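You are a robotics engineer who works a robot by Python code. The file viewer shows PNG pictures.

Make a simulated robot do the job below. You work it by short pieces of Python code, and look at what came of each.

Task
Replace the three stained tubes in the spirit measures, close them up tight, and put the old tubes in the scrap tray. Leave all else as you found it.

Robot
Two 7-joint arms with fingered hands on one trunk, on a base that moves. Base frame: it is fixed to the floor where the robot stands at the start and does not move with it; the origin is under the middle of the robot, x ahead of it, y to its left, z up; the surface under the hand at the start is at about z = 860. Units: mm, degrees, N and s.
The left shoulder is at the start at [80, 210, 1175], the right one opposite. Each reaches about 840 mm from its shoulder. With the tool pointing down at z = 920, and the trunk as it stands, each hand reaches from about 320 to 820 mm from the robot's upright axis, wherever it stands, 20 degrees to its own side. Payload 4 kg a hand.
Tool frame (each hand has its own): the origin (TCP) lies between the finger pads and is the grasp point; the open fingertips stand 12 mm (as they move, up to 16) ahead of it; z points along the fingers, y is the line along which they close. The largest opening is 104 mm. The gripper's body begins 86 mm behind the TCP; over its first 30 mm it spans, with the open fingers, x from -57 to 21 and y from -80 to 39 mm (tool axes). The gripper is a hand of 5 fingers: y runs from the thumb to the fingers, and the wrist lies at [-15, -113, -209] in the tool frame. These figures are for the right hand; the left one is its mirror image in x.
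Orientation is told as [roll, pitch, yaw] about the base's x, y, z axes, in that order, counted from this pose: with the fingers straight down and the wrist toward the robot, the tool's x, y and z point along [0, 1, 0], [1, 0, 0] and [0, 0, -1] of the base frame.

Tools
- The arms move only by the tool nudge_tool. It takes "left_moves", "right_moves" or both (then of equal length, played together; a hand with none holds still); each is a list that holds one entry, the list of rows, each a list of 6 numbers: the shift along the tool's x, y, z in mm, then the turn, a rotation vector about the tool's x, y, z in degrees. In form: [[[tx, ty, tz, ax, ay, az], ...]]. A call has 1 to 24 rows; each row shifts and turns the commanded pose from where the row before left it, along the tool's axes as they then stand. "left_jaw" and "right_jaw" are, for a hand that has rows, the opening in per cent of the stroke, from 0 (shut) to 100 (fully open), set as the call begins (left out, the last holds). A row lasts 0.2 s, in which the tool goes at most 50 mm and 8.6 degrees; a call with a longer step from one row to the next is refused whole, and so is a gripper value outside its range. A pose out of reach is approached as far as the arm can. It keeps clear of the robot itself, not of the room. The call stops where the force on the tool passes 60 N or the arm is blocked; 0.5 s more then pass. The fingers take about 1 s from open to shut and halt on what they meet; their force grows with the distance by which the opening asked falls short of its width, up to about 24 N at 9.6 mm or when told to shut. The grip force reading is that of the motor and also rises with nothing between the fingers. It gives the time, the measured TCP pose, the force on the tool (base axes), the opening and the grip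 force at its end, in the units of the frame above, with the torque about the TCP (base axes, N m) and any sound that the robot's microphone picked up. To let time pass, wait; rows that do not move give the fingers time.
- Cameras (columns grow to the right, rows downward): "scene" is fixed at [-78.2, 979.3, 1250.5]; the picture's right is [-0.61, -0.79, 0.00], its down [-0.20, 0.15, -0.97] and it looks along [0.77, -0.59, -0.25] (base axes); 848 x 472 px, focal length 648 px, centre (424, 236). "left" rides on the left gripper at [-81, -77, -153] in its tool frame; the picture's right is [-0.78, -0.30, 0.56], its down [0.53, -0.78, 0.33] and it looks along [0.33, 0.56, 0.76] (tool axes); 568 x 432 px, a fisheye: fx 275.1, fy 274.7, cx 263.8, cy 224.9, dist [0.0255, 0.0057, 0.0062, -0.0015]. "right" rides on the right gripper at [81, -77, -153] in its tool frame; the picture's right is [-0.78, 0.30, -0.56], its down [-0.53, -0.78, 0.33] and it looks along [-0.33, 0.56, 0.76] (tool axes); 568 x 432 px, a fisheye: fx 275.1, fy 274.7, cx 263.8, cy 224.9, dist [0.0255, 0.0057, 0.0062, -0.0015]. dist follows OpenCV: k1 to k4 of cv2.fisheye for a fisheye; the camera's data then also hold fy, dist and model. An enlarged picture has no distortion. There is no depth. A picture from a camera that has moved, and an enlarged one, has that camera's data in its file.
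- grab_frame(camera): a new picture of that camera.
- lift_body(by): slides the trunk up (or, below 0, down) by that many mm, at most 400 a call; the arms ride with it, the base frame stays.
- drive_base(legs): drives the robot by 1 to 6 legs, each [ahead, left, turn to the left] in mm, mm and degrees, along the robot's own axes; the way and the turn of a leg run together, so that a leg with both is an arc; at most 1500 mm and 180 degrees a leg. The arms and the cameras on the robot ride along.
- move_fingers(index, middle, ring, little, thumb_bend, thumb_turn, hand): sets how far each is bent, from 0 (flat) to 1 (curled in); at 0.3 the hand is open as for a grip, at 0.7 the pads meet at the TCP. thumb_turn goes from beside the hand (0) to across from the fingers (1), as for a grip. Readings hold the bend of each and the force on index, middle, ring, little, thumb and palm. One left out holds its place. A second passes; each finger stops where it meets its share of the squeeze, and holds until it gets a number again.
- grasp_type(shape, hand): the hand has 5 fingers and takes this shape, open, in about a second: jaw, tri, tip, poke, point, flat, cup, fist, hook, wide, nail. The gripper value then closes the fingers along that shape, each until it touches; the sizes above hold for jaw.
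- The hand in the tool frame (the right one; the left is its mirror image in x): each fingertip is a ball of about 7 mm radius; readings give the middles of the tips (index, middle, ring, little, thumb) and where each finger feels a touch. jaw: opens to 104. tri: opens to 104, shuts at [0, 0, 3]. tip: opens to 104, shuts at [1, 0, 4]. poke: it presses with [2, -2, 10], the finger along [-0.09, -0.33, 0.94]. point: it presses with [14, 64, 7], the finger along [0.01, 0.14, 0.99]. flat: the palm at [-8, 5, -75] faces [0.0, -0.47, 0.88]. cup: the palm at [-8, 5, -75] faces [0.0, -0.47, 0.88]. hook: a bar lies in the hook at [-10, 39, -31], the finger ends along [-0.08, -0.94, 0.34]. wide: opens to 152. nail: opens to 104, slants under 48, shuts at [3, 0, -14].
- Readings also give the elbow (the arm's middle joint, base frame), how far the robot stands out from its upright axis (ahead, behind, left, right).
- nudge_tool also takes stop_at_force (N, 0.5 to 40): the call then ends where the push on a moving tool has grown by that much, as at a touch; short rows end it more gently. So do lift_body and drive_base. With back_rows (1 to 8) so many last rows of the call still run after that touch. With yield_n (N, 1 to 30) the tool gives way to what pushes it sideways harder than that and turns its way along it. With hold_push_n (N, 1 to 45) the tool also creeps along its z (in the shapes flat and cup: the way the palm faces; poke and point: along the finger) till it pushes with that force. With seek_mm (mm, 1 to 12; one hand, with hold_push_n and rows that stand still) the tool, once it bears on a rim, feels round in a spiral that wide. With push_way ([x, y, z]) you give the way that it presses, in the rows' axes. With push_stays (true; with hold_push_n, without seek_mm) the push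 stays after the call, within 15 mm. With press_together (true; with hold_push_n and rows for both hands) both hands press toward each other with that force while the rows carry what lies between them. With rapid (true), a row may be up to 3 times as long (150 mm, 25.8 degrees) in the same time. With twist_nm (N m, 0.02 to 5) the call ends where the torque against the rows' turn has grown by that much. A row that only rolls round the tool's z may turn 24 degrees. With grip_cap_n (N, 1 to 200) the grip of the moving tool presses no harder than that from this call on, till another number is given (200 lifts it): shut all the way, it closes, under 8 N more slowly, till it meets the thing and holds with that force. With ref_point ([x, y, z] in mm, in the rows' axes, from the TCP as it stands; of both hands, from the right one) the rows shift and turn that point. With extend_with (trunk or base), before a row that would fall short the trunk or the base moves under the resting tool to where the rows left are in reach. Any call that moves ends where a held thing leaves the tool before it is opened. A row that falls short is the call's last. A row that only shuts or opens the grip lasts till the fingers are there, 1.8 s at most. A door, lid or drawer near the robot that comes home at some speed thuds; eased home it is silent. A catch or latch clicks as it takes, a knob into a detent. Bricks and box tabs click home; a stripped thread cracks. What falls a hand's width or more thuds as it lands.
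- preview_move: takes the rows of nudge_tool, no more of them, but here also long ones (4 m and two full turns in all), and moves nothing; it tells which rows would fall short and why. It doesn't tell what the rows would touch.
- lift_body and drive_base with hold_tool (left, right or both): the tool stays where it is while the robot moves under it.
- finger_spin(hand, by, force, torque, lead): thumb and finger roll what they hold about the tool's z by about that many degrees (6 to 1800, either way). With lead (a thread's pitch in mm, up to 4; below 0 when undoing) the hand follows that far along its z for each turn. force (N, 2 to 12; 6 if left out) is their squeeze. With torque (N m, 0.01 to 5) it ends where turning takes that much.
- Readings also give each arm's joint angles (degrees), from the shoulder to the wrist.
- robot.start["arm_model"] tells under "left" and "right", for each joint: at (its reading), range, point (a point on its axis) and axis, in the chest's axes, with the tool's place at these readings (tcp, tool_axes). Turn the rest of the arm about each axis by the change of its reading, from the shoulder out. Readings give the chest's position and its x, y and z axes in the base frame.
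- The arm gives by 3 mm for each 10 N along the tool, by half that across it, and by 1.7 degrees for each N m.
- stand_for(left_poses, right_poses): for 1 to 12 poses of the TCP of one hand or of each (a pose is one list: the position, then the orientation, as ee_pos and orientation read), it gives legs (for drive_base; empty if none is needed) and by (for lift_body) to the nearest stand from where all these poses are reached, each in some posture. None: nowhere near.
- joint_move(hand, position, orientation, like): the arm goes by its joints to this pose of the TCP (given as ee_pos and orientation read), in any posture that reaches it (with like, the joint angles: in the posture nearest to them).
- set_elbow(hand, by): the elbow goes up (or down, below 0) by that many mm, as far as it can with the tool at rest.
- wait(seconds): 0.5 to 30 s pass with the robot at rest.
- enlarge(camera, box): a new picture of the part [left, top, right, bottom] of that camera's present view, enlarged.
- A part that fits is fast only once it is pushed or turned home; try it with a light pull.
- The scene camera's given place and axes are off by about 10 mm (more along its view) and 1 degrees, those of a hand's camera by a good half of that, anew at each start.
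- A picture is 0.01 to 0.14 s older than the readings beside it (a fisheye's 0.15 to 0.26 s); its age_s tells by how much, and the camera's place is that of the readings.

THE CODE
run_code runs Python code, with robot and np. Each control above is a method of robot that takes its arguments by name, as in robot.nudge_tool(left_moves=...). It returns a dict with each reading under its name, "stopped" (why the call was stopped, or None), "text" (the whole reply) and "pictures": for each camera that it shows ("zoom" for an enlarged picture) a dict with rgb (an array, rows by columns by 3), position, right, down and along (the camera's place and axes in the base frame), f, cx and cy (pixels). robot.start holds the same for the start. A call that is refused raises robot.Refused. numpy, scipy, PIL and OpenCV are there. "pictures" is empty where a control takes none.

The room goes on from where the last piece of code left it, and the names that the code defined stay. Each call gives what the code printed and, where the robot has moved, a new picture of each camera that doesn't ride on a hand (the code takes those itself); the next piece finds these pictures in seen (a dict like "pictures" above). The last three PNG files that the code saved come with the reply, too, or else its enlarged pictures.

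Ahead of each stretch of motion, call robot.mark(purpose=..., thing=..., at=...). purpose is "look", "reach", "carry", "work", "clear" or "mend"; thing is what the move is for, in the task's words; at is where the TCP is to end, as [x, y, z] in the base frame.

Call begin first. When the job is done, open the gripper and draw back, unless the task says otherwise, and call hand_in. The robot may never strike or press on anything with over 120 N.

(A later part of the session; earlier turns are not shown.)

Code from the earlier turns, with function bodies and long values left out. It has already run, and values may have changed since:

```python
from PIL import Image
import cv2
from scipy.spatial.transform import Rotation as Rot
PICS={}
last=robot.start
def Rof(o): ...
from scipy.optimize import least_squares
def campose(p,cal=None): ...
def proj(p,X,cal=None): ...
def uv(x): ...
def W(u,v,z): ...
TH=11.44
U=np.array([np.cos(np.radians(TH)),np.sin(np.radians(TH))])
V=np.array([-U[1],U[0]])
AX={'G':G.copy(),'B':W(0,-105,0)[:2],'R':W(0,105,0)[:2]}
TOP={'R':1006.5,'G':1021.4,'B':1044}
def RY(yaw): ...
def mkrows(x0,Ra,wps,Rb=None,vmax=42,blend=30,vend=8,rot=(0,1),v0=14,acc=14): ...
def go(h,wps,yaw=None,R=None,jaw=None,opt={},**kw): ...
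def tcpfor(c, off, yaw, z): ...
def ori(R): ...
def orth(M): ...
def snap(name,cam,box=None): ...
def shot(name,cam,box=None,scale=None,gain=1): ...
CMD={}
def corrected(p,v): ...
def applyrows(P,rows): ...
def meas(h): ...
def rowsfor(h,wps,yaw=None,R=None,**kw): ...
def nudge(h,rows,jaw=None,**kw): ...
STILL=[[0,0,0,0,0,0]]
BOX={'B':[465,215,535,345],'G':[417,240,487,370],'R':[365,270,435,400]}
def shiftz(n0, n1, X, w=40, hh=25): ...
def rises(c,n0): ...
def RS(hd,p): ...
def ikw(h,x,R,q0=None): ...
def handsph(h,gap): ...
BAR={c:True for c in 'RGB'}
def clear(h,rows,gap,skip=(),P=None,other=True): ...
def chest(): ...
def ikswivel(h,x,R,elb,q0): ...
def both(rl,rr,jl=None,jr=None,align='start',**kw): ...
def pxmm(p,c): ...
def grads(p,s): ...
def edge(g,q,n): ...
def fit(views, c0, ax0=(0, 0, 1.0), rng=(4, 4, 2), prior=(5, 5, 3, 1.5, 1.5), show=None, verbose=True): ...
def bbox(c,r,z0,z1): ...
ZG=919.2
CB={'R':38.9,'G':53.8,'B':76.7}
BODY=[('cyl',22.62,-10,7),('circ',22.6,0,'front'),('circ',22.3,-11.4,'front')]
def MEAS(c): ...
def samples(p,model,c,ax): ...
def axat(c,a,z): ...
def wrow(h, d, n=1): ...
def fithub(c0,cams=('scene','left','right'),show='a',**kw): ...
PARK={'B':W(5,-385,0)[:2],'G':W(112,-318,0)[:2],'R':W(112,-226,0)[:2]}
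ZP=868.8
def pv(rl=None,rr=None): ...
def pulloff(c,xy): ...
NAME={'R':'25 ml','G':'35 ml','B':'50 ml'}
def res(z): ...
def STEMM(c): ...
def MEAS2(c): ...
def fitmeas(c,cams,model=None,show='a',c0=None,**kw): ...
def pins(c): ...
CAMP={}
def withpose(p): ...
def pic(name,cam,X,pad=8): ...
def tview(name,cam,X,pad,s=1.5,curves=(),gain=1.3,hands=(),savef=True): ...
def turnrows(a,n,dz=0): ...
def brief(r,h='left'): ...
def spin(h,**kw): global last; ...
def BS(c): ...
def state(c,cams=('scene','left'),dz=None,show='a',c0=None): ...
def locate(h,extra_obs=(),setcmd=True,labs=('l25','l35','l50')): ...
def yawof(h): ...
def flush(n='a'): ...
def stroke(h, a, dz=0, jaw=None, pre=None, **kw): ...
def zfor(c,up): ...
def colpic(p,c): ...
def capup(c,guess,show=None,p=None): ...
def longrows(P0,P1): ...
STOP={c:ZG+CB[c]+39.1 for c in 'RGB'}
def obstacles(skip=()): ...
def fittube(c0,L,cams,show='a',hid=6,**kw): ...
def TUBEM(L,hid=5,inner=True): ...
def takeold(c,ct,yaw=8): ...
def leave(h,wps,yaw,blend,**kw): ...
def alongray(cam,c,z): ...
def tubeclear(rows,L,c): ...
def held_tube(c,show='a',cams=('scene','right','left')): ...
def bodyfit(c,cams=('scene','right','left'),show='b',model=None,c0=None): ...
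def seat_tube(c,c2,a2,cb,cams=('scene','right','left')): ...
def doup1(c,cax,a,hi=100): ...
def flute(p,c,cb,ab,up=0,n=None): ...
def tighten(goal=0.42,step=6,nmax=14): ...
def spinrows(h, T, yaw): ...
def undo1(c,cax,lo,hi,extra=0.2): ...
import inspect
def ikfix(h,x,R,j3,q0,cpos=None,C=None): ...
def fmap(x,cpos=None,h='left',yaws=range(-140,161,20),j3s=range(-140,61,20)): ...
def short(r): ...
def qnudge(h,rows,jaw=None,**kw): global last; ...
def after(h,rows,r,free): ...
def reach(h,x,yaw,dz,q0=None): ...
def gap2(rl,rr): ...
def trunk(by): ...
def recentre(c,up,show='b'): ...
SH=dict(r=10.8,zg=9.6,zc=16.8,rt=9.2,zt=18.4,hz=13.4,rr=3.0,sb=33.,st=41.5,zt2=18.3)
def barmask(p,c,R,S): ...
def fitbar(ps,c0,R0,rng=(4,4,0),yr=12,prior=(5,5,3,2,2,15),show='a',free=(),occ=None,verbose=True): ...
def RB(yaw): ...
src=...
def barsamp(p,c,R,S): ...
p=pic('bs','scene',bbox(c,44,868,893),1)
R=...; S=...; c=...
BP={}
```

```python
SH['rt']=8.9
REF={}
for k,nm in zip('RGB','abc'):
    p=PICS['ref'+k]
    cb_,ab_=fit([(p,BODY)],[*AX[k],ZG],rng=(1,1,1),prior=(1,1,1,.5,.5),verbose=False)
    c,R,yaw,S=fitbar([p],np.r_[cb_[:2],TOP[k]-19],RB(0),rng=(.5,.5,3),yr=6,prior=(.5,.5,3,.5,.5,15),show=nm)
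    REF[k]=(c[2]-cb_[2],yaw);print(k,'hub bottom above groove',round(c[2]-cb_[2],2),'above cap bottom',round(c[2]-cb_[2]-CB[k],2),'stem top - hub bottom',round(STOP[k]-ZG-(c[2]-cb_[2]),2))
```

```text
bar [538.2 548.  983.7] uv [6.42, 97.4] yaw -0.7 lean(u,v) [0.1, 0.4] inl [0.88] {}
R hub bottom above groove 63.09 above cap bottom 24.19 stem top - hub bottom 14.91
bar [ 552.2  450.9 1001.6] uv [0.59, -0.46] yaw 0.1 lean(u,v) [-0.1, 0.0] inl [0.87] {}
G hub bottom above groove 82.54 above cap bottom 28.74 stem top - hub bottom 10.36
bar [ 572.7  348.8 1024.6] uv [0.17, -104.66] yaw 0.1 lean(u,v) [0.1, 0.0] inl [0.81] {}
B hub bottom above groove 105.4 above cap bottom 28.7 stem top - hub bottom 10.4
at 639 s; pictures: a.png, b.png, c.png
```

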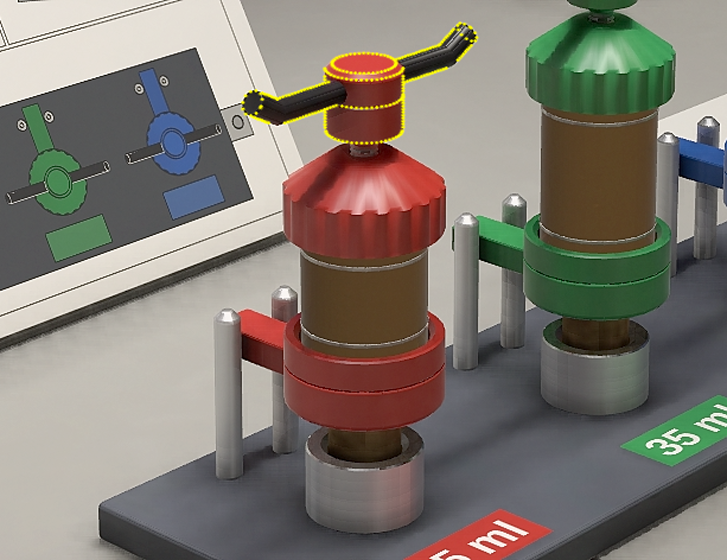

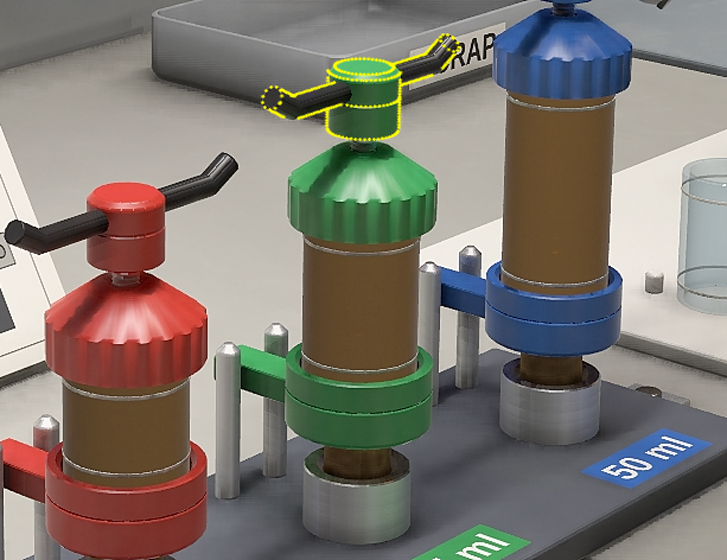

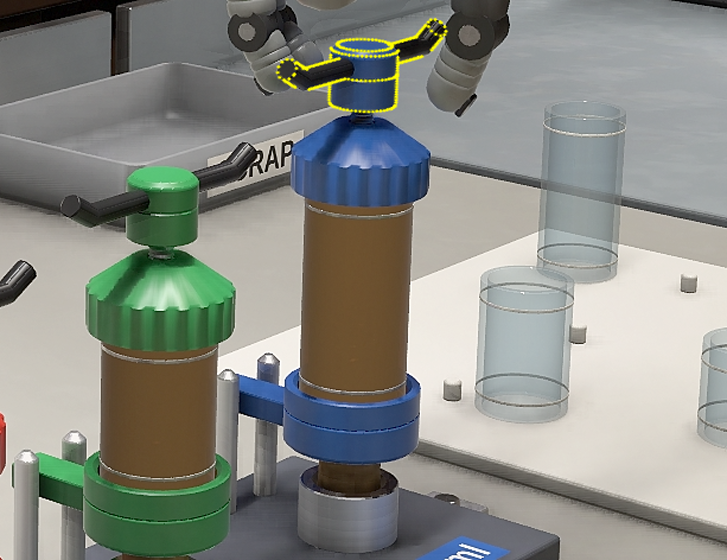

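```python
CMD['right']=CAMP['right']['tool']
x0=CMD['left'][0]
l0=[[0,0,0,0,0,-6]]+STILL+wrow('left',[0,0,3]);P0=applyrows(CMD['left'],l0)
rl=l0+mkrows(P0[0],P0[1],[x0+[0,0,80],W(-10,60,1165),W(-20,330,1230)],RY(-30),blend=[25,80],v0=12,vmax=48)
hov=BP['R'][0]+[0,0,58]
rr=rowsfor('right',[hov+[0,0,50]-np.r_[V,0]*20,hov],BP['R'][2],blend=40,vmax=40)
n=max(len(rl),len(rr)+8);rl2=rl+STILL*(n-len(rl));rr2=STILL*(n-2-len(rr))+rr+STILL*2
print(len(rl),len(rr));clear('left',rl,56,skip='B',other=False);clear('right',rr+wrow_[0] if False else rr,50,other=False);gap2(rl2,rr2);ok=pv(rl2,rr2)
for c in 'RGB':print(c,reach('right',np.r_[AX[c],STOP[c]+3],0,0),reach('right',BP[c][0]+[0,0,13],BP[c][2],0))
```

```text
18 9
clear {'G': 43}
clear {'bench': 39}
hands gap [216, 216, 215, 210, 200, 194, 226, 252, 269, 283, 301, 321, 348, 389, 430, 460, 479, 487]
   preview: every row is in reach
R (array([-59.,  52.,  24.,  29., -55., -65.,  75.]), np.float64(0.0)) (array([-40.,  24.,  65.,  60.,   2., -41., -42.]), np.float64(0.0))
G (array([-65.,  31.,  29.,  67., -45., -73.,  57.]), np.float64(0.0)) (array([-45.,  12.,  66.,  70.,  -1., -39., -17.]), np.float64(0.0))
B (array([-70.,  16.,  38.,  92., -37., -78.,  46.]), np.float64(0.0)) (array([-34., -19.,  31.,  88., -13., -39.,  38.]), np.float64(0.0))
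at 639 s; pictures: scene
```

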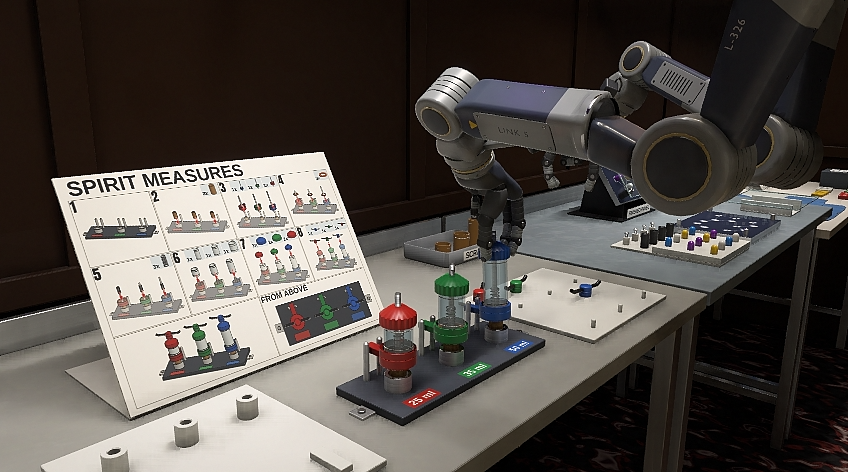

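```python
robot.mark(purpose='reach',thing='red push bar (left hand lets go of the blue cap and draws back)',at=(BP['R'][0]+[0,0,13.5]).tolist())
r=both(rl2,rr2,jl=56,jr=38)
locate('right')
def seebar(c0,yaw,cams=('right',),**kw):
    X=bbox(c0,45,c0[2]-2,c0[2]+24)
    return fitbar([pic('b'+k,k,X,2) for k in cams],c0,RB(yaw),**kw)
c,R,yaw,S=seebar(BP['R'][0],BP['R'][2],rng=(6,6,0),yr=4.5,prior=(5,5,.4,.3,.3,15))
shot('g1','scene',[365,215,535,400],1)
for k in 'RGB':
    X=bbox(AX[k],25,905,STOP[k]+4);print(k,end=' ');fit([(pic('m','scene',X),BODY+STEMM(k))],[*AX[k],ZG],rng=(3,3,0),prior=(3,3,.2,1,1))
```

```text
t 644.0 stopped: None
left [ 471.2  767.9 1224.8] uv [-15.  326.3] ori [-0.4, -0.3, -18.7] F [0.3, -0.1, -0.5] M [0.02, 0.01, -0.01] gap 58.0 ff [0.1, 0.0, 0.0, 0.1, 0.0, 0.1] q [30.9, 57.4, 9.4, 63.3, 31.5, -111.3, -67.6]
right [724.3 246.2 927.9] uv [ 128.  -235.6] ori [-0.1, 0.1, 38.6] F [0.0, 0.2, 1.2] M [0.01, -0.03, -0.03] gap 39.8 ff [0.1, 0.0, 0.0, 0.0, 0.0, 0.0] q [-42.9, 22.2, 63.5, 70.5, 1.5, -49.6, -37.0]
  > left joints allow a turn about the tool's z of: [60.0, -200.0]
  > right joints allow a turn about the tool's z of: [120.0, -90.0]
   cmd [ 465.6  770.5 1230. ] meas-cmd [ 3.8 -1.  -5.4]
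   cmd [722.8 247.4 926.9] meas-cmd [ 0.7 -0.2  1.1]
locate right no labels [723.1 248.8 927.9]
bar [721.8 248.1 868.9] uv [125.94, -233.2] yaw 27.1 lean(u,v) [-0.0, -0.0] inl [0.79] {}
R fit [529.3 553.8 919.2] uv [-1.17, 104.9] lean(u,v) deg [-0.18, 0.46] inl [0.97]
G fit [553.7 450.8 917.9] uv [2.0, -0.91] lean(u,v) deg [0.36, -0.25] inl [0.94]
B fit [571.4 349.8 919.2] uv [-0.9, -103.38] lean(u,v) deg [0.69, -0.37] inl [0.95]
at 644 s; pictures: scene, a.png, g1.png
```

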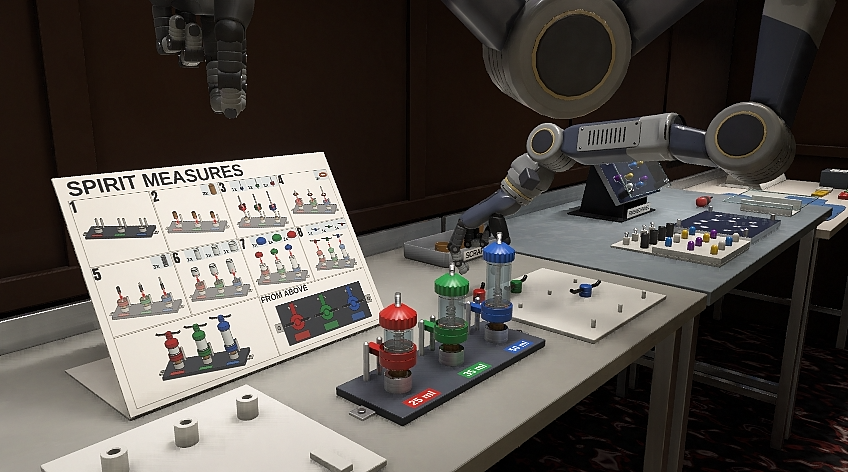

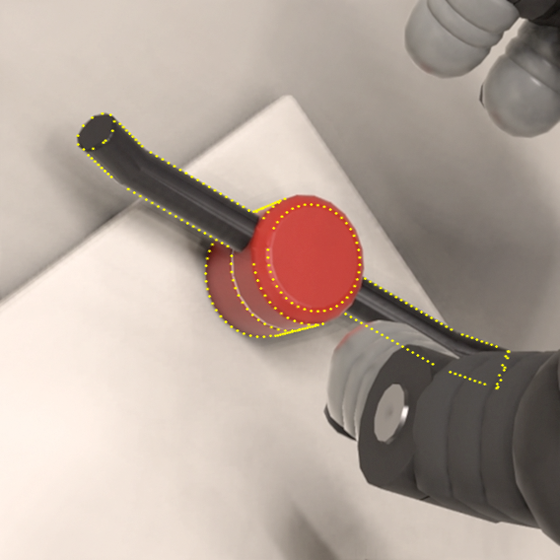

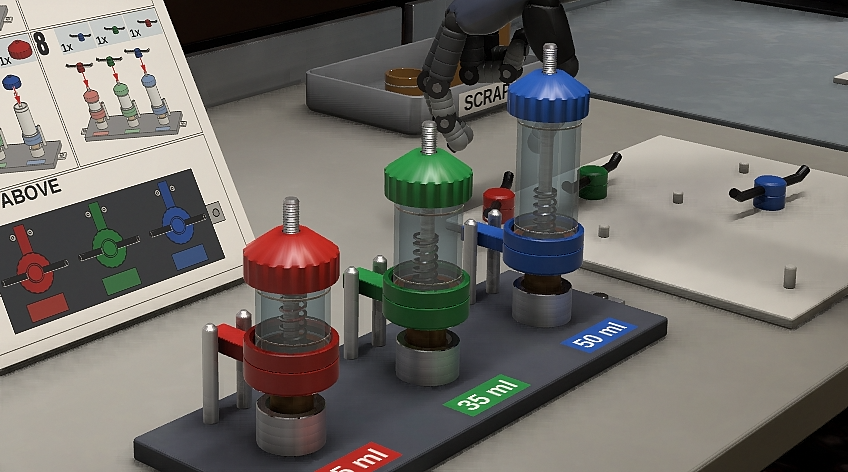

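```python
CMD['right']=CAMP['right']['tool']
T=tcpfor(c[:2],(0,-1),yaw,c[2]+14)
r=go('right',[T+[0,0,24],T],yaw,blend=12,v0=8,acc=7,vmax=20,vend=5)
robot.mark(purpose='carry',thing='red push bar, onto the 25 ml measure',at=[*AX['R'],STOP['R']+3])
r=nudge('right',STILL*2,jaw=0,grip_cap_n=10);print(r['right_fingertips'])
locate('right')
def tipocc(h='right'):
    xt,Rt=CAMP[h]['tool'];O=[]
    for i in(0,1,4):
        t=np.array(last[h+'_fingertips'][i]);s=1 if i<4 else -1
        for k in range(5):O.append((xt+Rt@(t+k*np.array([0,s*4.5,-6])),8.5+k*.6))
    return O
c,R,yaw,S=seebar(c,yaw,rng=(3,3,0),yr=6,prior=(5,5,.4,1.5,1.5,15),occ=tipocc())
xt,Rt=CAMP['right']['tool'];print('hub in tool',Rt.T@(c-xt))
```

```text
t 645.4 stopped: None
right [722.5 246.2 883.3] uv [ 126.3 -235.3] ori [-0.1, 0.1, 38.6] F [0.4, -0.2, -0.2] M [0.01, 0.0, 0.03] gap 39.8 ff [0.1, 0.0, 0.1, 0.0, 0.1, 0.0] q [-39.0, 22.2, 62.3, 60.7, 3.9, -41.2, -41.0]
  > right joints allow a turn about the tool's z of: [110.0, -80.0]
   cmd [722.5 248.8 882.9] meas-cmd [-0.8 -1.5  0.5]
t 647.3 stopped: None
right [722.3 246.3 883.5] uv [ 126.1 -235.1] ori [-0.1, 0.1, 38.6] F [0.3, -0.2, 0.3] M [0.02, 0.0, -0.01] gap 18.4 ff [0.9, 0.6, 0.1, 0.0, 1.7, 0.0] q [-39.1, 22.2, 62.3, 60.7, 3.9, -41.2, -41.0]
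  > right joints allow a turn about the tool's z of: [110.0, -80.0]
   cmd [722.5 248.8 882.9] meas-cmd [-1.  -1.4  0.7]
[[9.4, 11.4, 3.7], [-9.9, 13.4, 2.4], [-25.5, -6.8, -55.7], [-35.8, -7.8, -62.4], [0.0, -18.6, 2.6]]
locate right no labels [722.2 248.  882.7]
bar [720.5 246.4 868.8] uv [124.38, -234.67] yaw 27.6 lean(u,v) [-1.5, -0.9] inl [0.6] {}
hub in tool [-0.2 -2.3 13.8]
at 647 s; pictures: scene, a.png
```

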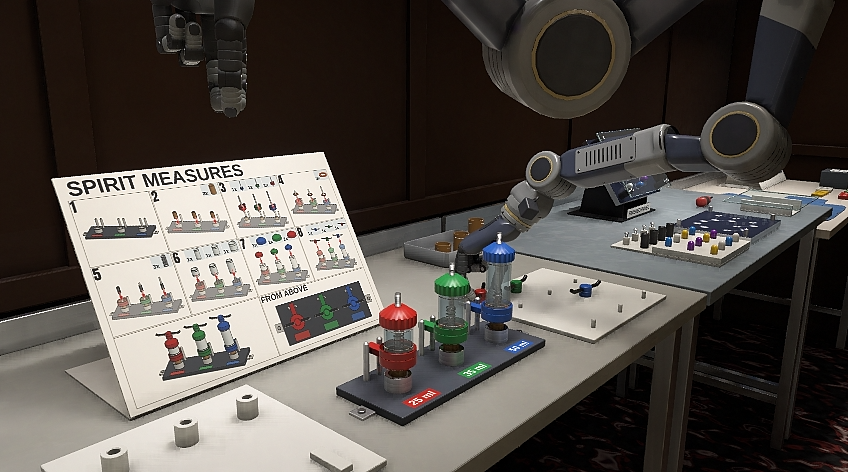

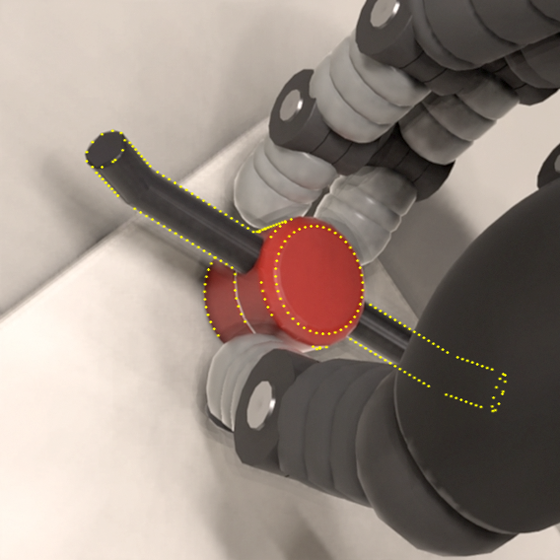

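```python
def barclear(rows,skip):
    P=CMD['right'];m={};pts=np.array([[s,-1.5,0] for s in np.linspace(-44,44,12)]+[[0,-1.5,6]]);rad=np.r_[np.full(12,5.),12]
    for rw in rows:
        for f in range(4):
            P=applyrows(P,[np.array(rw)/4]);X=P[0]+pts@P[1].T
            for n,a,b,r_ in obstacles(skip):
                a,b=np.array(a),np.array(b);t=np.clip((X-a)@(b-a)/((b-a)@(b-a)),0,1)
                m[n]=min(m.get(n,1e9),(np.linalg.norm(X-a-t[:,None]*(b-a),axis=1)-r_-rad).min())
    print('bar clear',{k:int(v) for k,v in m.items() if v<45})
STEM={'R':np.array([529.0,554.2])}
x0=CMD['right'][0];T=tcpfor(STEM['R'],(0,-1.8),0,STOP['R']+14+6)
rr=rowsfor('right',[x0+[0,0,55],W(80,-90,1045),W(45,70,1050),T+[0,0,14],T],0,blend=[35,60,40,10],v0=5,acc=9,vmax=44,vend=6,rot=(.1,.85))
print(len(rr));clear('right',rr,22,skip='R');barclear(rr,'R');ok=pv(None,rr)
```

```text
16
clear {'Gstem': 44, 'B': 42, 'Bstem': 42, 'bench': -1}
bar clear {}
   preview: every row is in reach
at 647 s; pictures: scene
```

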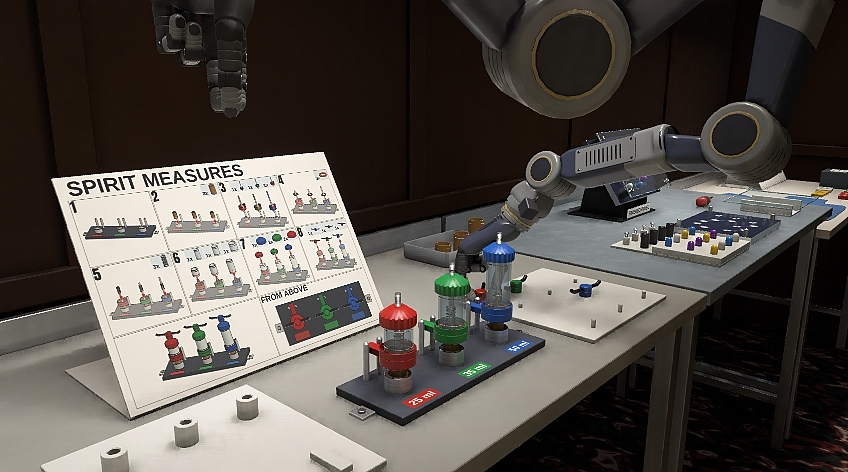

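```python
r=nudge('right',rr+STILL*2,jaw=0,grip_cap_n=12);print(r['right_fingertips'])
INB=[np.array([0,-2.,13.9]),None]
def heldbar(show='a',yawg=None):
    xt,Rt=CAMP['right']['tool'];c0=xt+Rt@INB[0];X=bbox(c0,45,c0[2]-6,c0[2]+24)
    R0=RB(yawof('right')) if INB[1] is None else Rt@INB[1]
    ps=[pic('bright','right',X,2),pic('bscene','scene',X,0)]
    c,R,yaw,S=fitbar(ps,c0,R0,rng=(2.5,2.5,2.5),yr=6,prior=(4,4,4,6,6,15),occ=tipocc(),show=show)
    INB[0]=Rt.T@(c-xt);INB[1]=Rt.T@R;print('   hub in tool',INB[0]);return c,R,yaw
def stemfit(k,show='b',cams=('scene','right')):
    X=bbox(AX[k],25,ZG+CB[k]-5,STOP[k]+3)
    m=[('cyl',22.55,1,12),('circ',22.3,0,'front'),('circ',22.4,13.6,'back'),('circ',4.3,23.2,'front'),('cyl',3.9,25,36)]
    cc,ac=fit([(pic('s'+q,q,X),m) for q in cams],[*AX[k],ZG+CB[k]],rng=(4,4,1),prior=(4,4,1,.6,.6),show=show)
    return cc+ac*39.1
locate('right');c,R,yaw=heldbar();st=stemfit('R');print('stem top',st,'hub-stem',c-st)
```

```text
t 651.1 stopped: None
right [ 530.5  552.8 1015.7] uv [ -0.2 103.7] ori [-0.1, -0.2, 11.5] F [0.1, 0.0, -0.2] M [0.02, -0.01, 0.0] gap 14.9 ff [3.8, 5.4, 0.0, 0.0, 6.5, 0.1] q [-67.7, 54.3, 49.9, 35.8, -73.5, -62.0, 67.4]
  > right joints allow a turn about the tool's z of: [20.0, -120.0]
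   cmd [ 530.8  554.6 1017.2] meas-cmd [-1.  -0.7 -1.4]
[[8.4, 11.1, 3.5], [-10.0, 12.8, 3.9], [-25.5, -4.2, -66.4], [-37.2, -4.3, -71.3], [0.1, -16.7, 3.9]]
locate right ['l25', 'l35', 'l50'] rms 0.02 corr [-0.48, 0.81, 0.78, -0.1, -0.05, 0.04] sd [0.35, 0.16, 0.48] true [ 530.9  553.7 1015.6] uv [  0.4 104.5] ori [-0.2 -0.2 11.6] minus cmd [ 0.2 -0.9 -1.6]
bar [ 530.   551.3 1000.7] uv [-0.91, 102.33] yaw 5.9 lean(u,v) [2.9, 1.2] inl [0.51, 0.34] {}
   hub in tool [-2.1 -1.4 14.9]
fit [529.2 553.9 958. ] uv [-1.24, 105.03] lean(u,v) deg [0.76, -0.33] inl [0.94, 0.82]
stem top [529.7 553.8 997.1] hub-stem [ 0.3 -2.5  3.6]
at 651 s; pictures: scene, a.png, b.png
```

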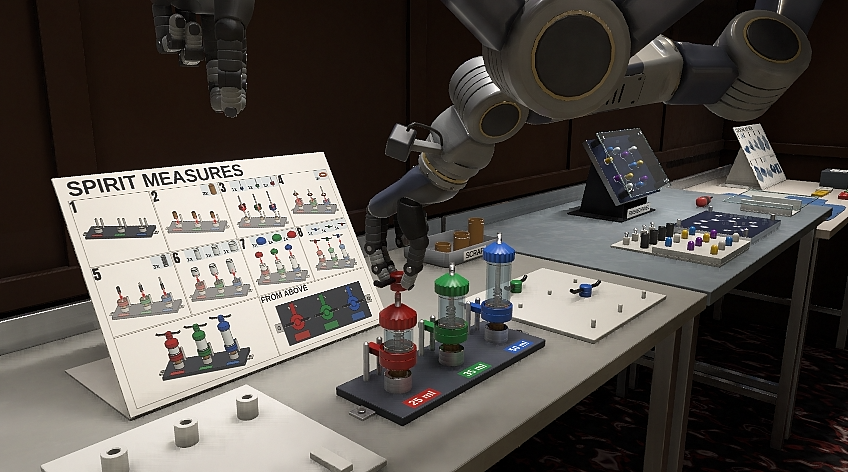

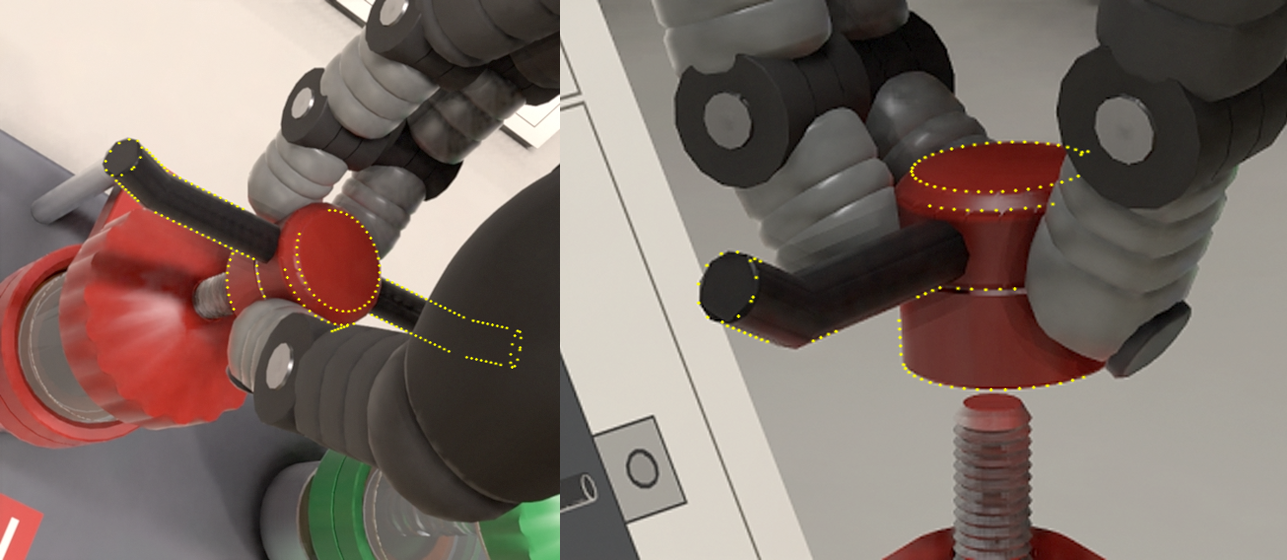

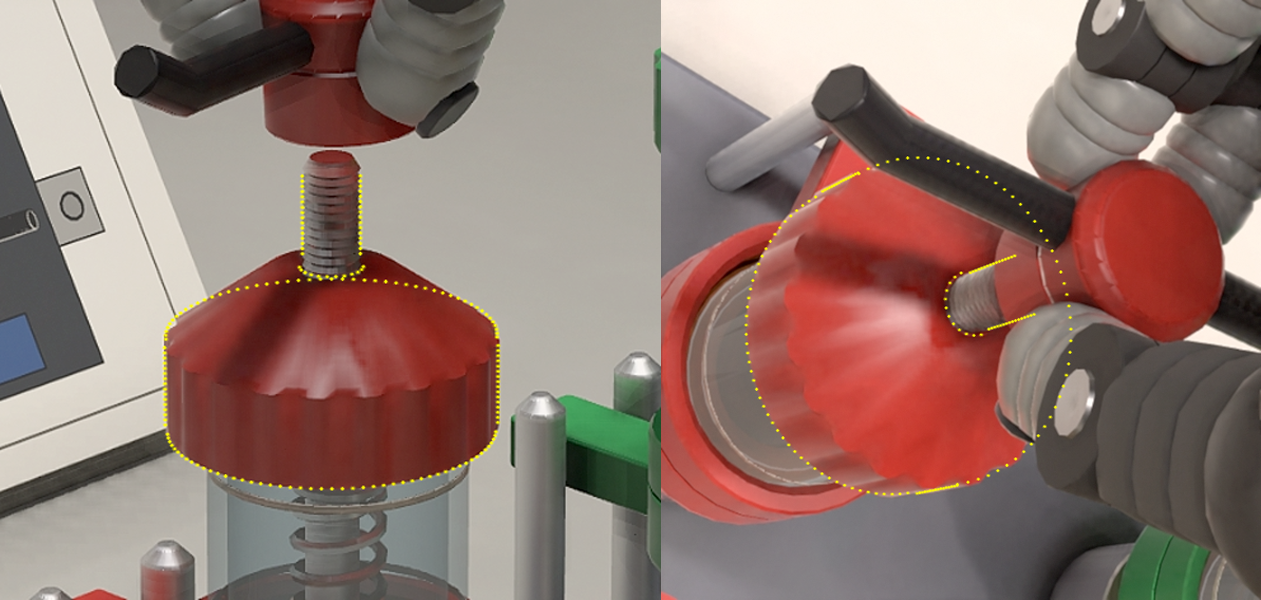

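```python
def alignbar(st,gap=2.5,yawt=0):
    Rn=RB(yawt)@INB[1].T;T=st+[0,0,gap]-Rn@INB[0]
    rows=mkrows(CMD['right'][0],CMD['right'][1],[T],Rn,v0=2,vend=2,acc=2);print('align',np.round(np.sum(rows,0),1),len(rows))
    assert pv(None,rows)
    return nudge('right',rows+STILL*2)
st=np.array([529.4,553.9,997.1])
r=alignbar(st)
locate('right');c,R,yaw=heldbar();st2=stemfit('R',show=None);print('stem top',st2,'hub-stem',c-st2)
```

```text
align [ 2.3 -0.8  1.  -3.   1.   5.9] 2
   preview: every row is in reach
t 652.1 stopped: None
right [ 528.5  555.3 1014.4] uv [ -1.6 106.5] ori [1.1, -3.2, 5.5] F [0.4, 0.3, 0.1] M [-0.01, -0.01, 0.02] gap 14.9 ff [3.8, 5.4, 0.1, 0.1, 6.6, 0.0] q [-67.1, 54.9, 47.1, 31.4, -77.8, -64.3, 79.1]
  > right joints allow a turn about the tool's z of: [10.0, -130.0]
   cmd [ 529.8  555.8 1014.6] meas-cmd [-1.8  0.5 -0. ]
locate right ['l25', 'l35', 'l50'] rms 0.03 corr [-1.35, 1.2, -0.26, 0.03, -0.05, -0.01] sd [0.34, 0.15, 0.49] true [ 530.2  555.6 1013.9] uv [  0.1 106.5] ori [ 1.  -3.3  5.5] minus cmd [ 0.4 -0.2 -0.7]
bar [529.4 553.8 999.7] uv [-1.07, 104.93] yaw -0.0 lean(u,v) [0.1, 0.1] inl [0.52, 0.46] {}
   hub in tool [-1.9 -1.8 14.1]
fit [529.2 553.9 957.9] uv [-1.23, 104.98] lean(u,v) deg [0.9, -0.52] inl [0.91, 0.71]
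stem top [529.9 553.6 997. ] hub-stem [-0.5  0.2  2.7]
at 652 s; pictures: scene, a.png
```

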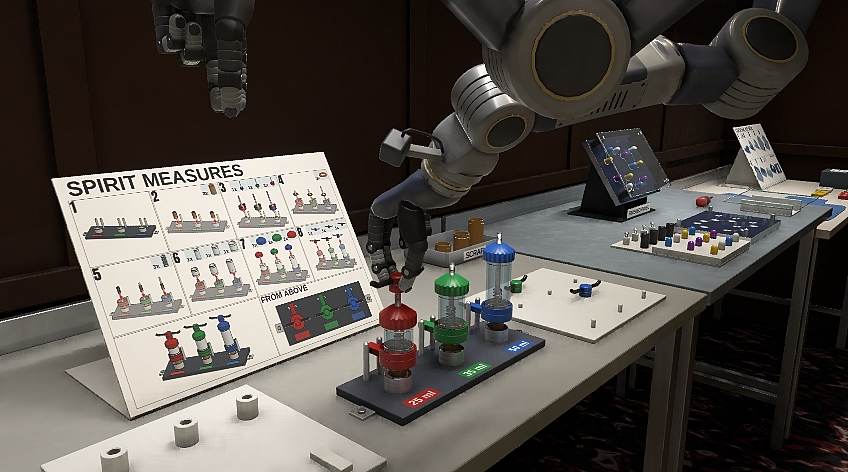

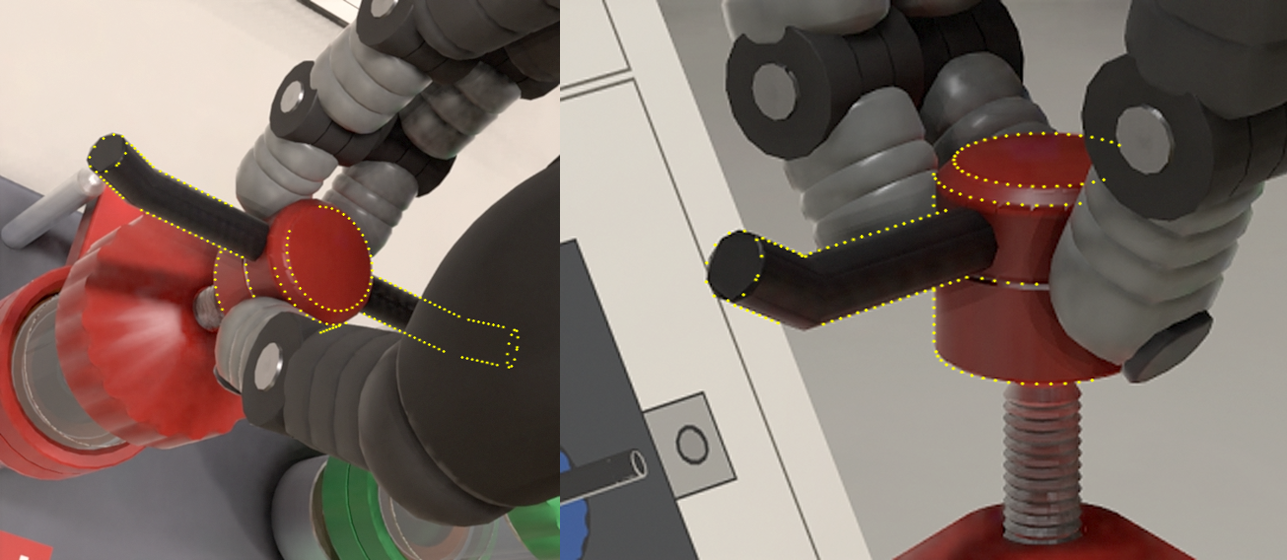

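```python
robot.mark(purpose='work',thing='red push bar, press onto the stem',at=(CMD['right'][0]-[0,0,13.1]).tolist())
r=nudge('right',wrow('right',[0,0,-16],8),stop_at_force=6);print(r['right_fingertips'])
def check(k,show='a'):
    locate('right');c,R,yaw=heldbar(show);st=stemfit(k,show=None)
    print('depth on stem',round(st[2]-c[2],2),'(seated 10.4)  side',np.round((c-st)[:2],1),'measure lift',round(st[2]-STOP[k],2));return c,R,yaw,st
c,R,yaw,st=check('R')
```

```text
t 654.2 stopped: None
right [ 529.3  553.6 1000.8] uv [ -1.2 104.7] ori [1.2, -3.3, 5.7] F [-0.4, -0.3, 3.5] M [0.02, -0.02, 0.0] gap 15.7 ff [4.6, 7.9, 0.0, 0.0, 9.9, 0.0] q [-65.6, 54.8, 46.0, 27.7, -78.6, -62.9, 82.0]
  > right joints allow a turn about the tool's z of: [10.0, -130.0]
  > heard: snap
   cmd [530.2 555.6 997.9] meas-cmd [-1.1 -1.1  2.9]
[[7.6, 10.1, 3.0], [-8.7, 13.4, 3.0], [-25.5, -4.2, -66.4], [-37.2, -4.3, -71.3], [0.1, -16.0, 2.0]]
locate right ['l25', 'l35', 'l50'] rms 0.03 corr [-0.25, 0.93, 0.15, -0.04, -0.03, 0.08] sd [0.32, 0.14, 0.48] true [ 529.6  555.2 1000.8] uv [ -0.5 106.2] ori [ 1.1 -3.4  5.7] minus cmd [-0.6 -0.4  2.9]
bar [529.4 553.4 986.6] uv [-1.1, 104.5] yaw 1.2 lean(u,v) [-1.3, 0.3] inl [0.46, 0.34] {}
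   hub in tool [-2.  -1.2 14.1]
fit [528.8 553.7 957.9] uv [-1.66, 104.86] lean(u,v) deg [0.6, 0.03] inl [0.77, 0.61]
depth on stem 10.42 (seated 10.4)  side [ 0.2 -0.3] measure lift -0.18
at 654 s; pictures: scene, a.png
```

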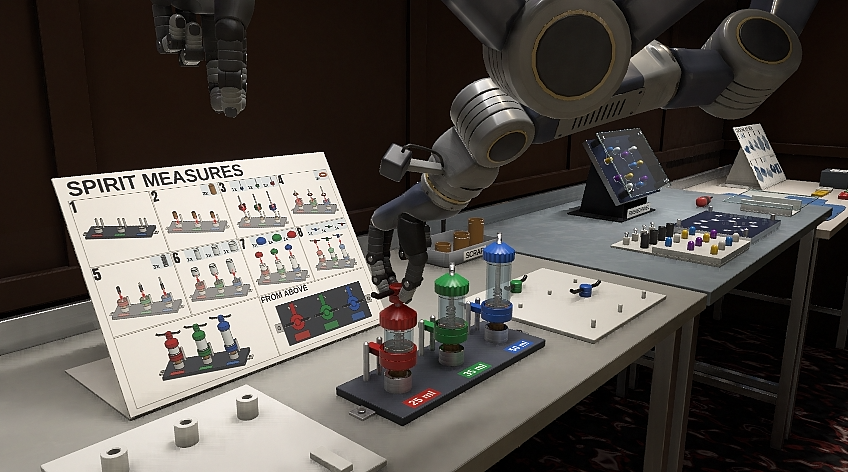

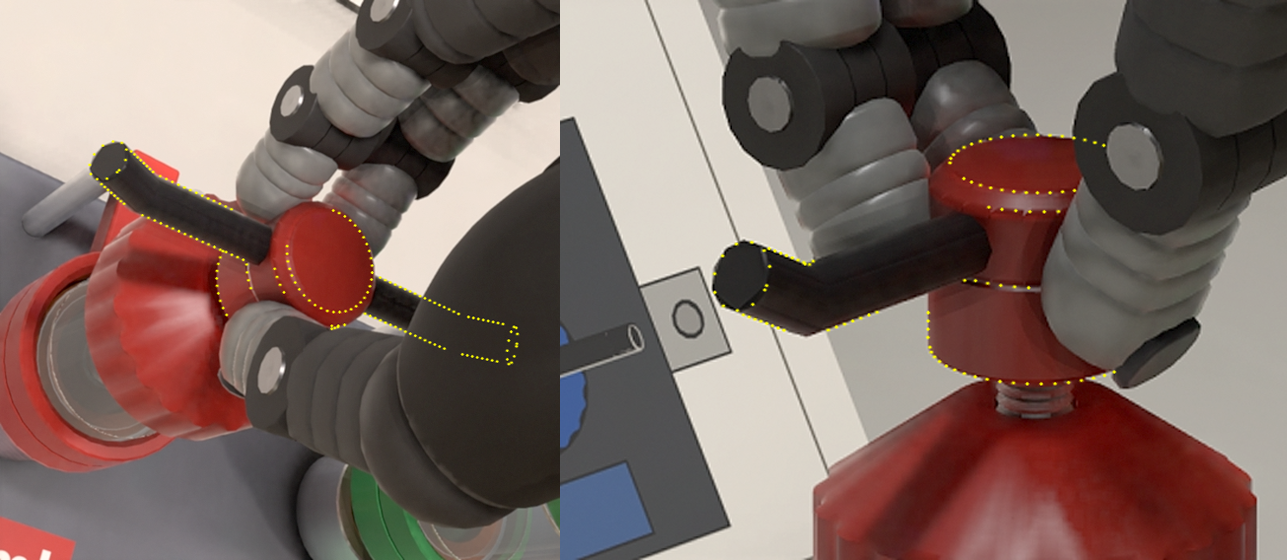

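```python
r=nudge('right',wrow('right',[0,0,6],3)+STILL*2)
c,R,yaw,st=check('R')
```

```text
t 656.2 stopped: None
right [ 529.5  553.7 1004.8] uv [ -1.  104.8] ori [1.1, -3.2, 5.7] F [0.1, 0.8, -1.3] M [0.02, 0.0, -0.03] gap 16.0 ff [3.3, 5.8, 0.0, 0.0, 6.5, 0.1] q [-66.5, 54.5, 46.4, 29.8, -77.8, -63.6, 80.6]
  > right joints allow a turn about the tool's z of: [10.0, -130.0]
   cmd [ 529.6  555.2 1006.8] meas-cmd [-0.3 -0.5 -2. ]
locate right ['l25', 'l35', 'l50'] rms 0.03 corr [-1.51, 1.27, 0.02, -0.14, -0.04, 0.08] sd [0.32, 0.14, 0.48] true [ 529.4  555.2 1004.7] uv [ -0.7 106.2] ori [ 1.1 -3.2  5.7] minus cmd [-0.2 -0.  -2.1]
bar [528.2 552.9 990.5] uv [-2.42, 104.29] yaw 2.1 lean(u,v) [0.3, -0.2] inl [0.51, 0.47] {}
   hub in tool [-2.4 -2.3 14.1]
fit [529.1 552.4 959.3] uv [-1.59, 103.58] lean(u,v) deg [-0.43, -0.11] inl [0.67, 0.56]
depth on stem 7.92 (seated 10.4)  side [-0.7  0.7] measure lift 1.2
at 656 s; pictures: scene, a.png
```

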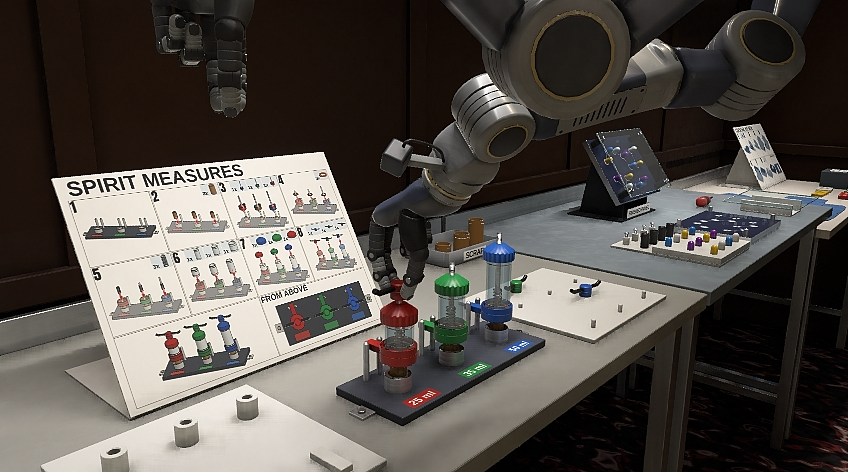

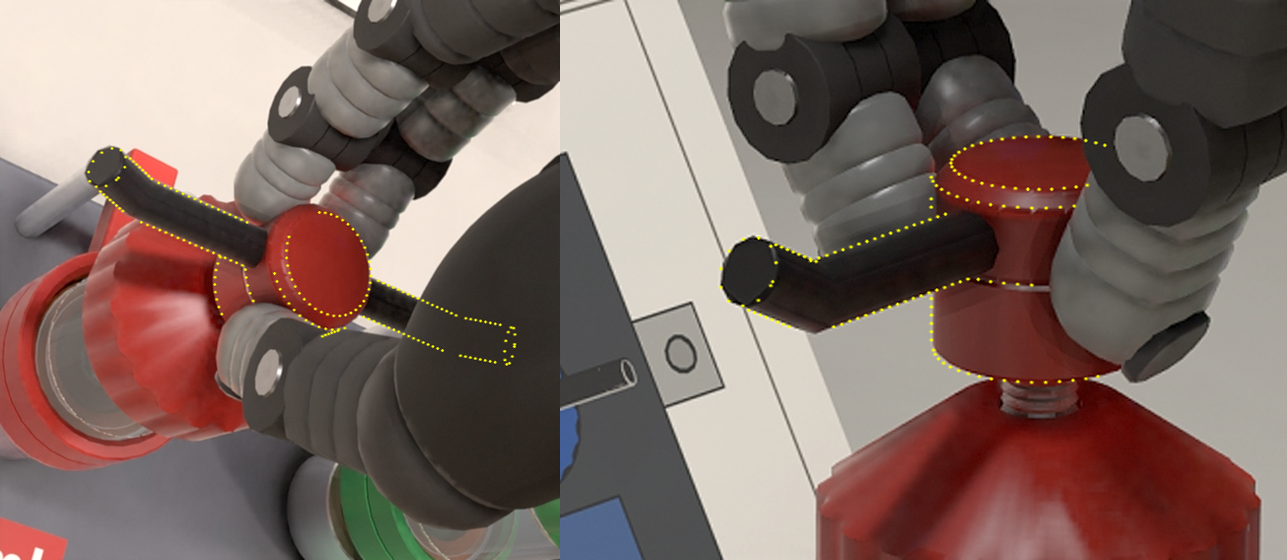

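```python
r=nudge('right',wrow('right',[0,0,-4],2)+STILL);BAR['R']=True
x0=CMD['right'][0];hov=BP['G'][0]+[0,0,58]
robot.mark(purpose='reach',thing='green push bar',at=(BP['G'][0]+[0,0,14]).tolist())
rr=leave('right',[x0+[0,0,48],W(65,-40,1065),hov+[0,0,45],hov],BP['G'][2],blend=[22,60,35])
print(len(rr));clear('right',rr,40,skip='R');ok=pv(None,rr)
if ok:
    r=nudge('right',rr,jaw=38)
    locate('right');c,R,yaw,S=seebar(BP['G'][0],BP['G'][2],rng=(6,6,0),yr=4.5,prior=(5,5,.4,.3,.3,15))
    shot('g1','scene',BOX['R'],1)
```

```text
t 657.1 stopped: None
right [ 529.   554.1 1001. ] uv [ -1.4 105.3] ori [1.1, -3.2, 5.7] F [0.7, -0.4, -0.1] M [-0.01, 0.02, -0.01] gap 16.1 ff [3.4, 5.8, 0.1, 0.0, 6.7, 0.0] q [-66.1, 54.5, 46.1, 28.7, -78.0, -63.2, 81.4]
  > right joints allow a turn about the tool's z of: [10.0, -130.0]
   cmd [ 529.4  555.2 1000.7] meas-cmd [-0.8  0.1  0.3]
19
clear {'Gstem': 36, 'B': 32, 'Bstem': 35, 'bench': 39}
   preview: every row is in reach
t 662.5 stopped: None
right [719.9 157.  926. ] uv [ 105.8 -322.1] ori [0.2, 0.0, 19.5] F [0.6, -0.1, 0.9] M [-0.01, -0.01, 0.01] gap 40.9 ff [0.1, 0.1, 0.0, 0.0, 0.0, 0.0] q [-52.6, 12.0, 73.2, 79.8, -1.7, -47.4, -15.9]
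  > right joints allow a turn about the tool's z of: [140.0, -130.0]
   cmd [722.1 158.5 926.8] meas-cmd [-2.6 -0.3 -0.8]
locate right no labels [720.  158.8 926.5]
bar [720.9 159.9 868.8] uv [107.32, -319.44] yaw 8.3 lean(u,v) [0.0, -0.0] inl [0.82] {}
at 663 s; pictures: scene, a.png, g1.png
```

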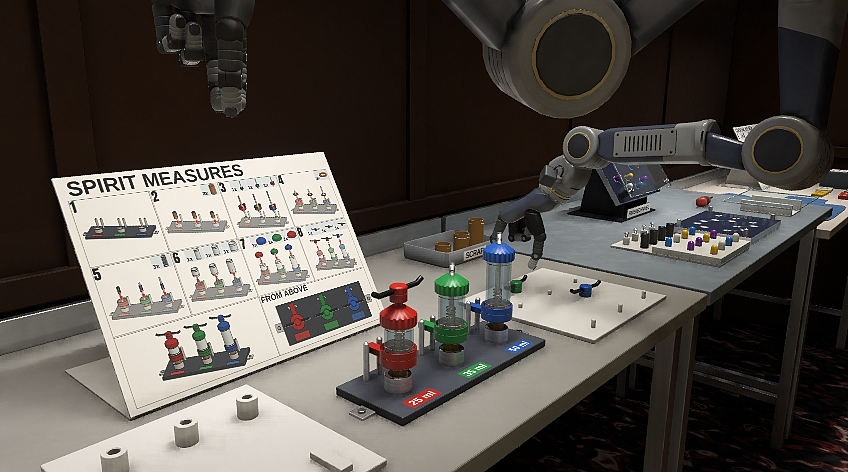

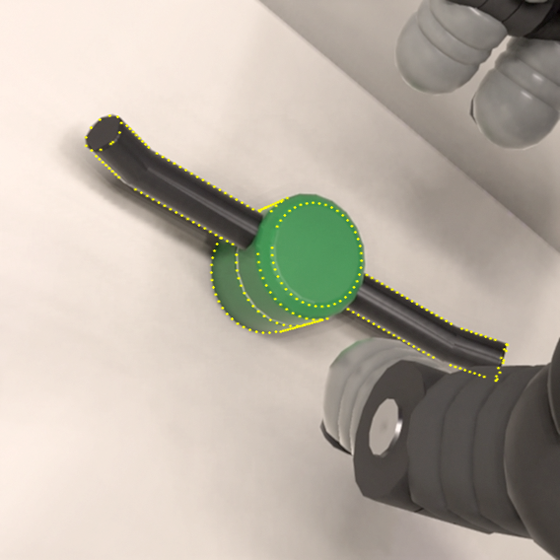

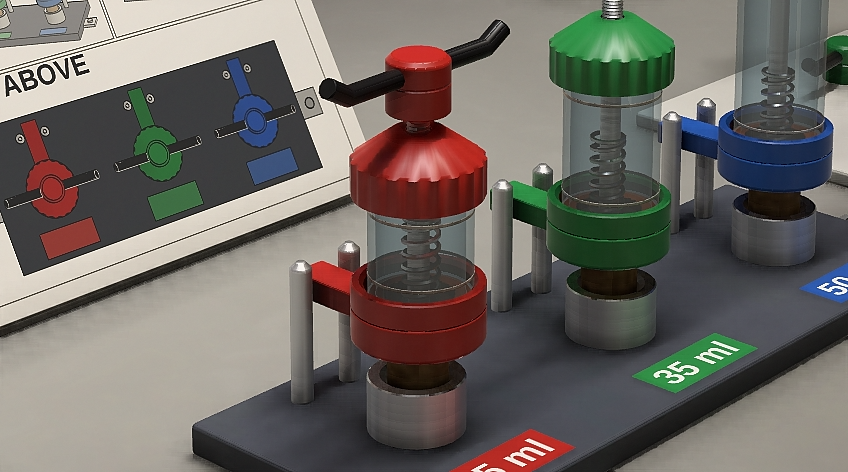

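```python
def takebar(k,c,yaw,st,via,blend):
    CMD['right']=CAMP['right']['tool']
    T=tcpfor(c[:2],(0,-1),yaw,c[2]+14)
    r=go('right',[T+[0,0,24],T],yaw,blend=12,v0=8,acc=7,vmax=20,vend=5)
    robot.mark(purpose='carry',thing=f'{NAME[k]} push bar, onto its stem',at=[*AX[k],STOP[k]+3])
    r=nudge('right',STILL*2,jaw=0,grip_cap_n=12);print(r['right_fingertips'])
    assert 12<r['right_finger_gap']<21
    x0=CMD['right'][0];Rn=RB(0)@INB[1].T;T=st+[0,0,5.5]-Rn@INB[0]
    rr=rowsfor('right',[x0+[0,0,55]]+via+[T+[0,0,14],T],R=Rn,blend=blend,v0=5,acc=9,vmax=44,vend=6,rot=(.1,.85))
    print(len(rr));clear('right',rr,22,skip=k);barclear(rr,k);return rr,pv(None,rr)
print(NAME)
INB[0]=np.array([-1.8,-1.7,14.2]);INB[1]=Rof([1.0,-2.4,TH-5]).T@RB(0)
cG,yG=c,yaw
st=stemfit('G',show=None,cams=('scene',));print(st)
rr,ok=takebar('G',cG,yG,np.r_[551.3,451.3,STOP['G']],[W(70,-130,1062)],[35,60,10])
```

```text
{'R': '25 ml', 'G': '35 ml', 'B': '50 ml'}
fit [552.  451.8 972.8] uv [0.63, 0.46] lean(u,v) deg [0.4, 0.29] inl [0.89]
[ 552.3  452.1 1011.9]
t 663.9 stopped: None
right [724.5 158.3 882.5] uv [ 110.6 -321.8] ori [0.2, 0.2, 20.0] F [0.4, 0.2, 0.2] M [-0.02, 0.0, -0.03] gap 40.9 ff [0.0, 0.0, 0.1, 0.0, 0.2, 0.0] q [-46.8, 13.9, 71.3, 69.6, -0.5, -39.2, -21.0]
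  > right joints allow a turn about the tool's z of: [120.0, -110.0]
   cmd [721.8 160.3 882.8] meas-cmd [ 2.3 -0.8 -0.4]
t 665.8 stopped: None
right [724.3 158.4 882.5] uv [ 110.4 -321.6] ori [0.1, 0.2, 20.0] F [0.4, 0.6, 0.2] M [-0.02, 0.0, -0.02] gap 15.9 ff [0.7, 0.1, 0.0, 0.1, 0.4, 0.0] q [-46.9, 13.8, 71.3, 69.7, -0.5, -39.2, -20.9]
  > right joints allow a turn about the tool's z of: [120.0, -110.0]
   cmd [721.8 160.3 882.8] meas-cmd [ 2.1 -0.7 -0.4]
[[9.3, 8.3, 4.9], [-8.2, 16.2, 3.7], [-24.8, -6.5, -54.9], [-36.1, -9.3, -61.8], [0.2, -20.0, 2.5]]
15
clear {'B': 32, 'Bstem': 28, 'bench': -1}
bar clear {'Rbar': 22, 'B': 31, 'Bstem': 25}
   preview: every row is in reach
at 666 s; pictures: scene, 1495_zoom.png
```

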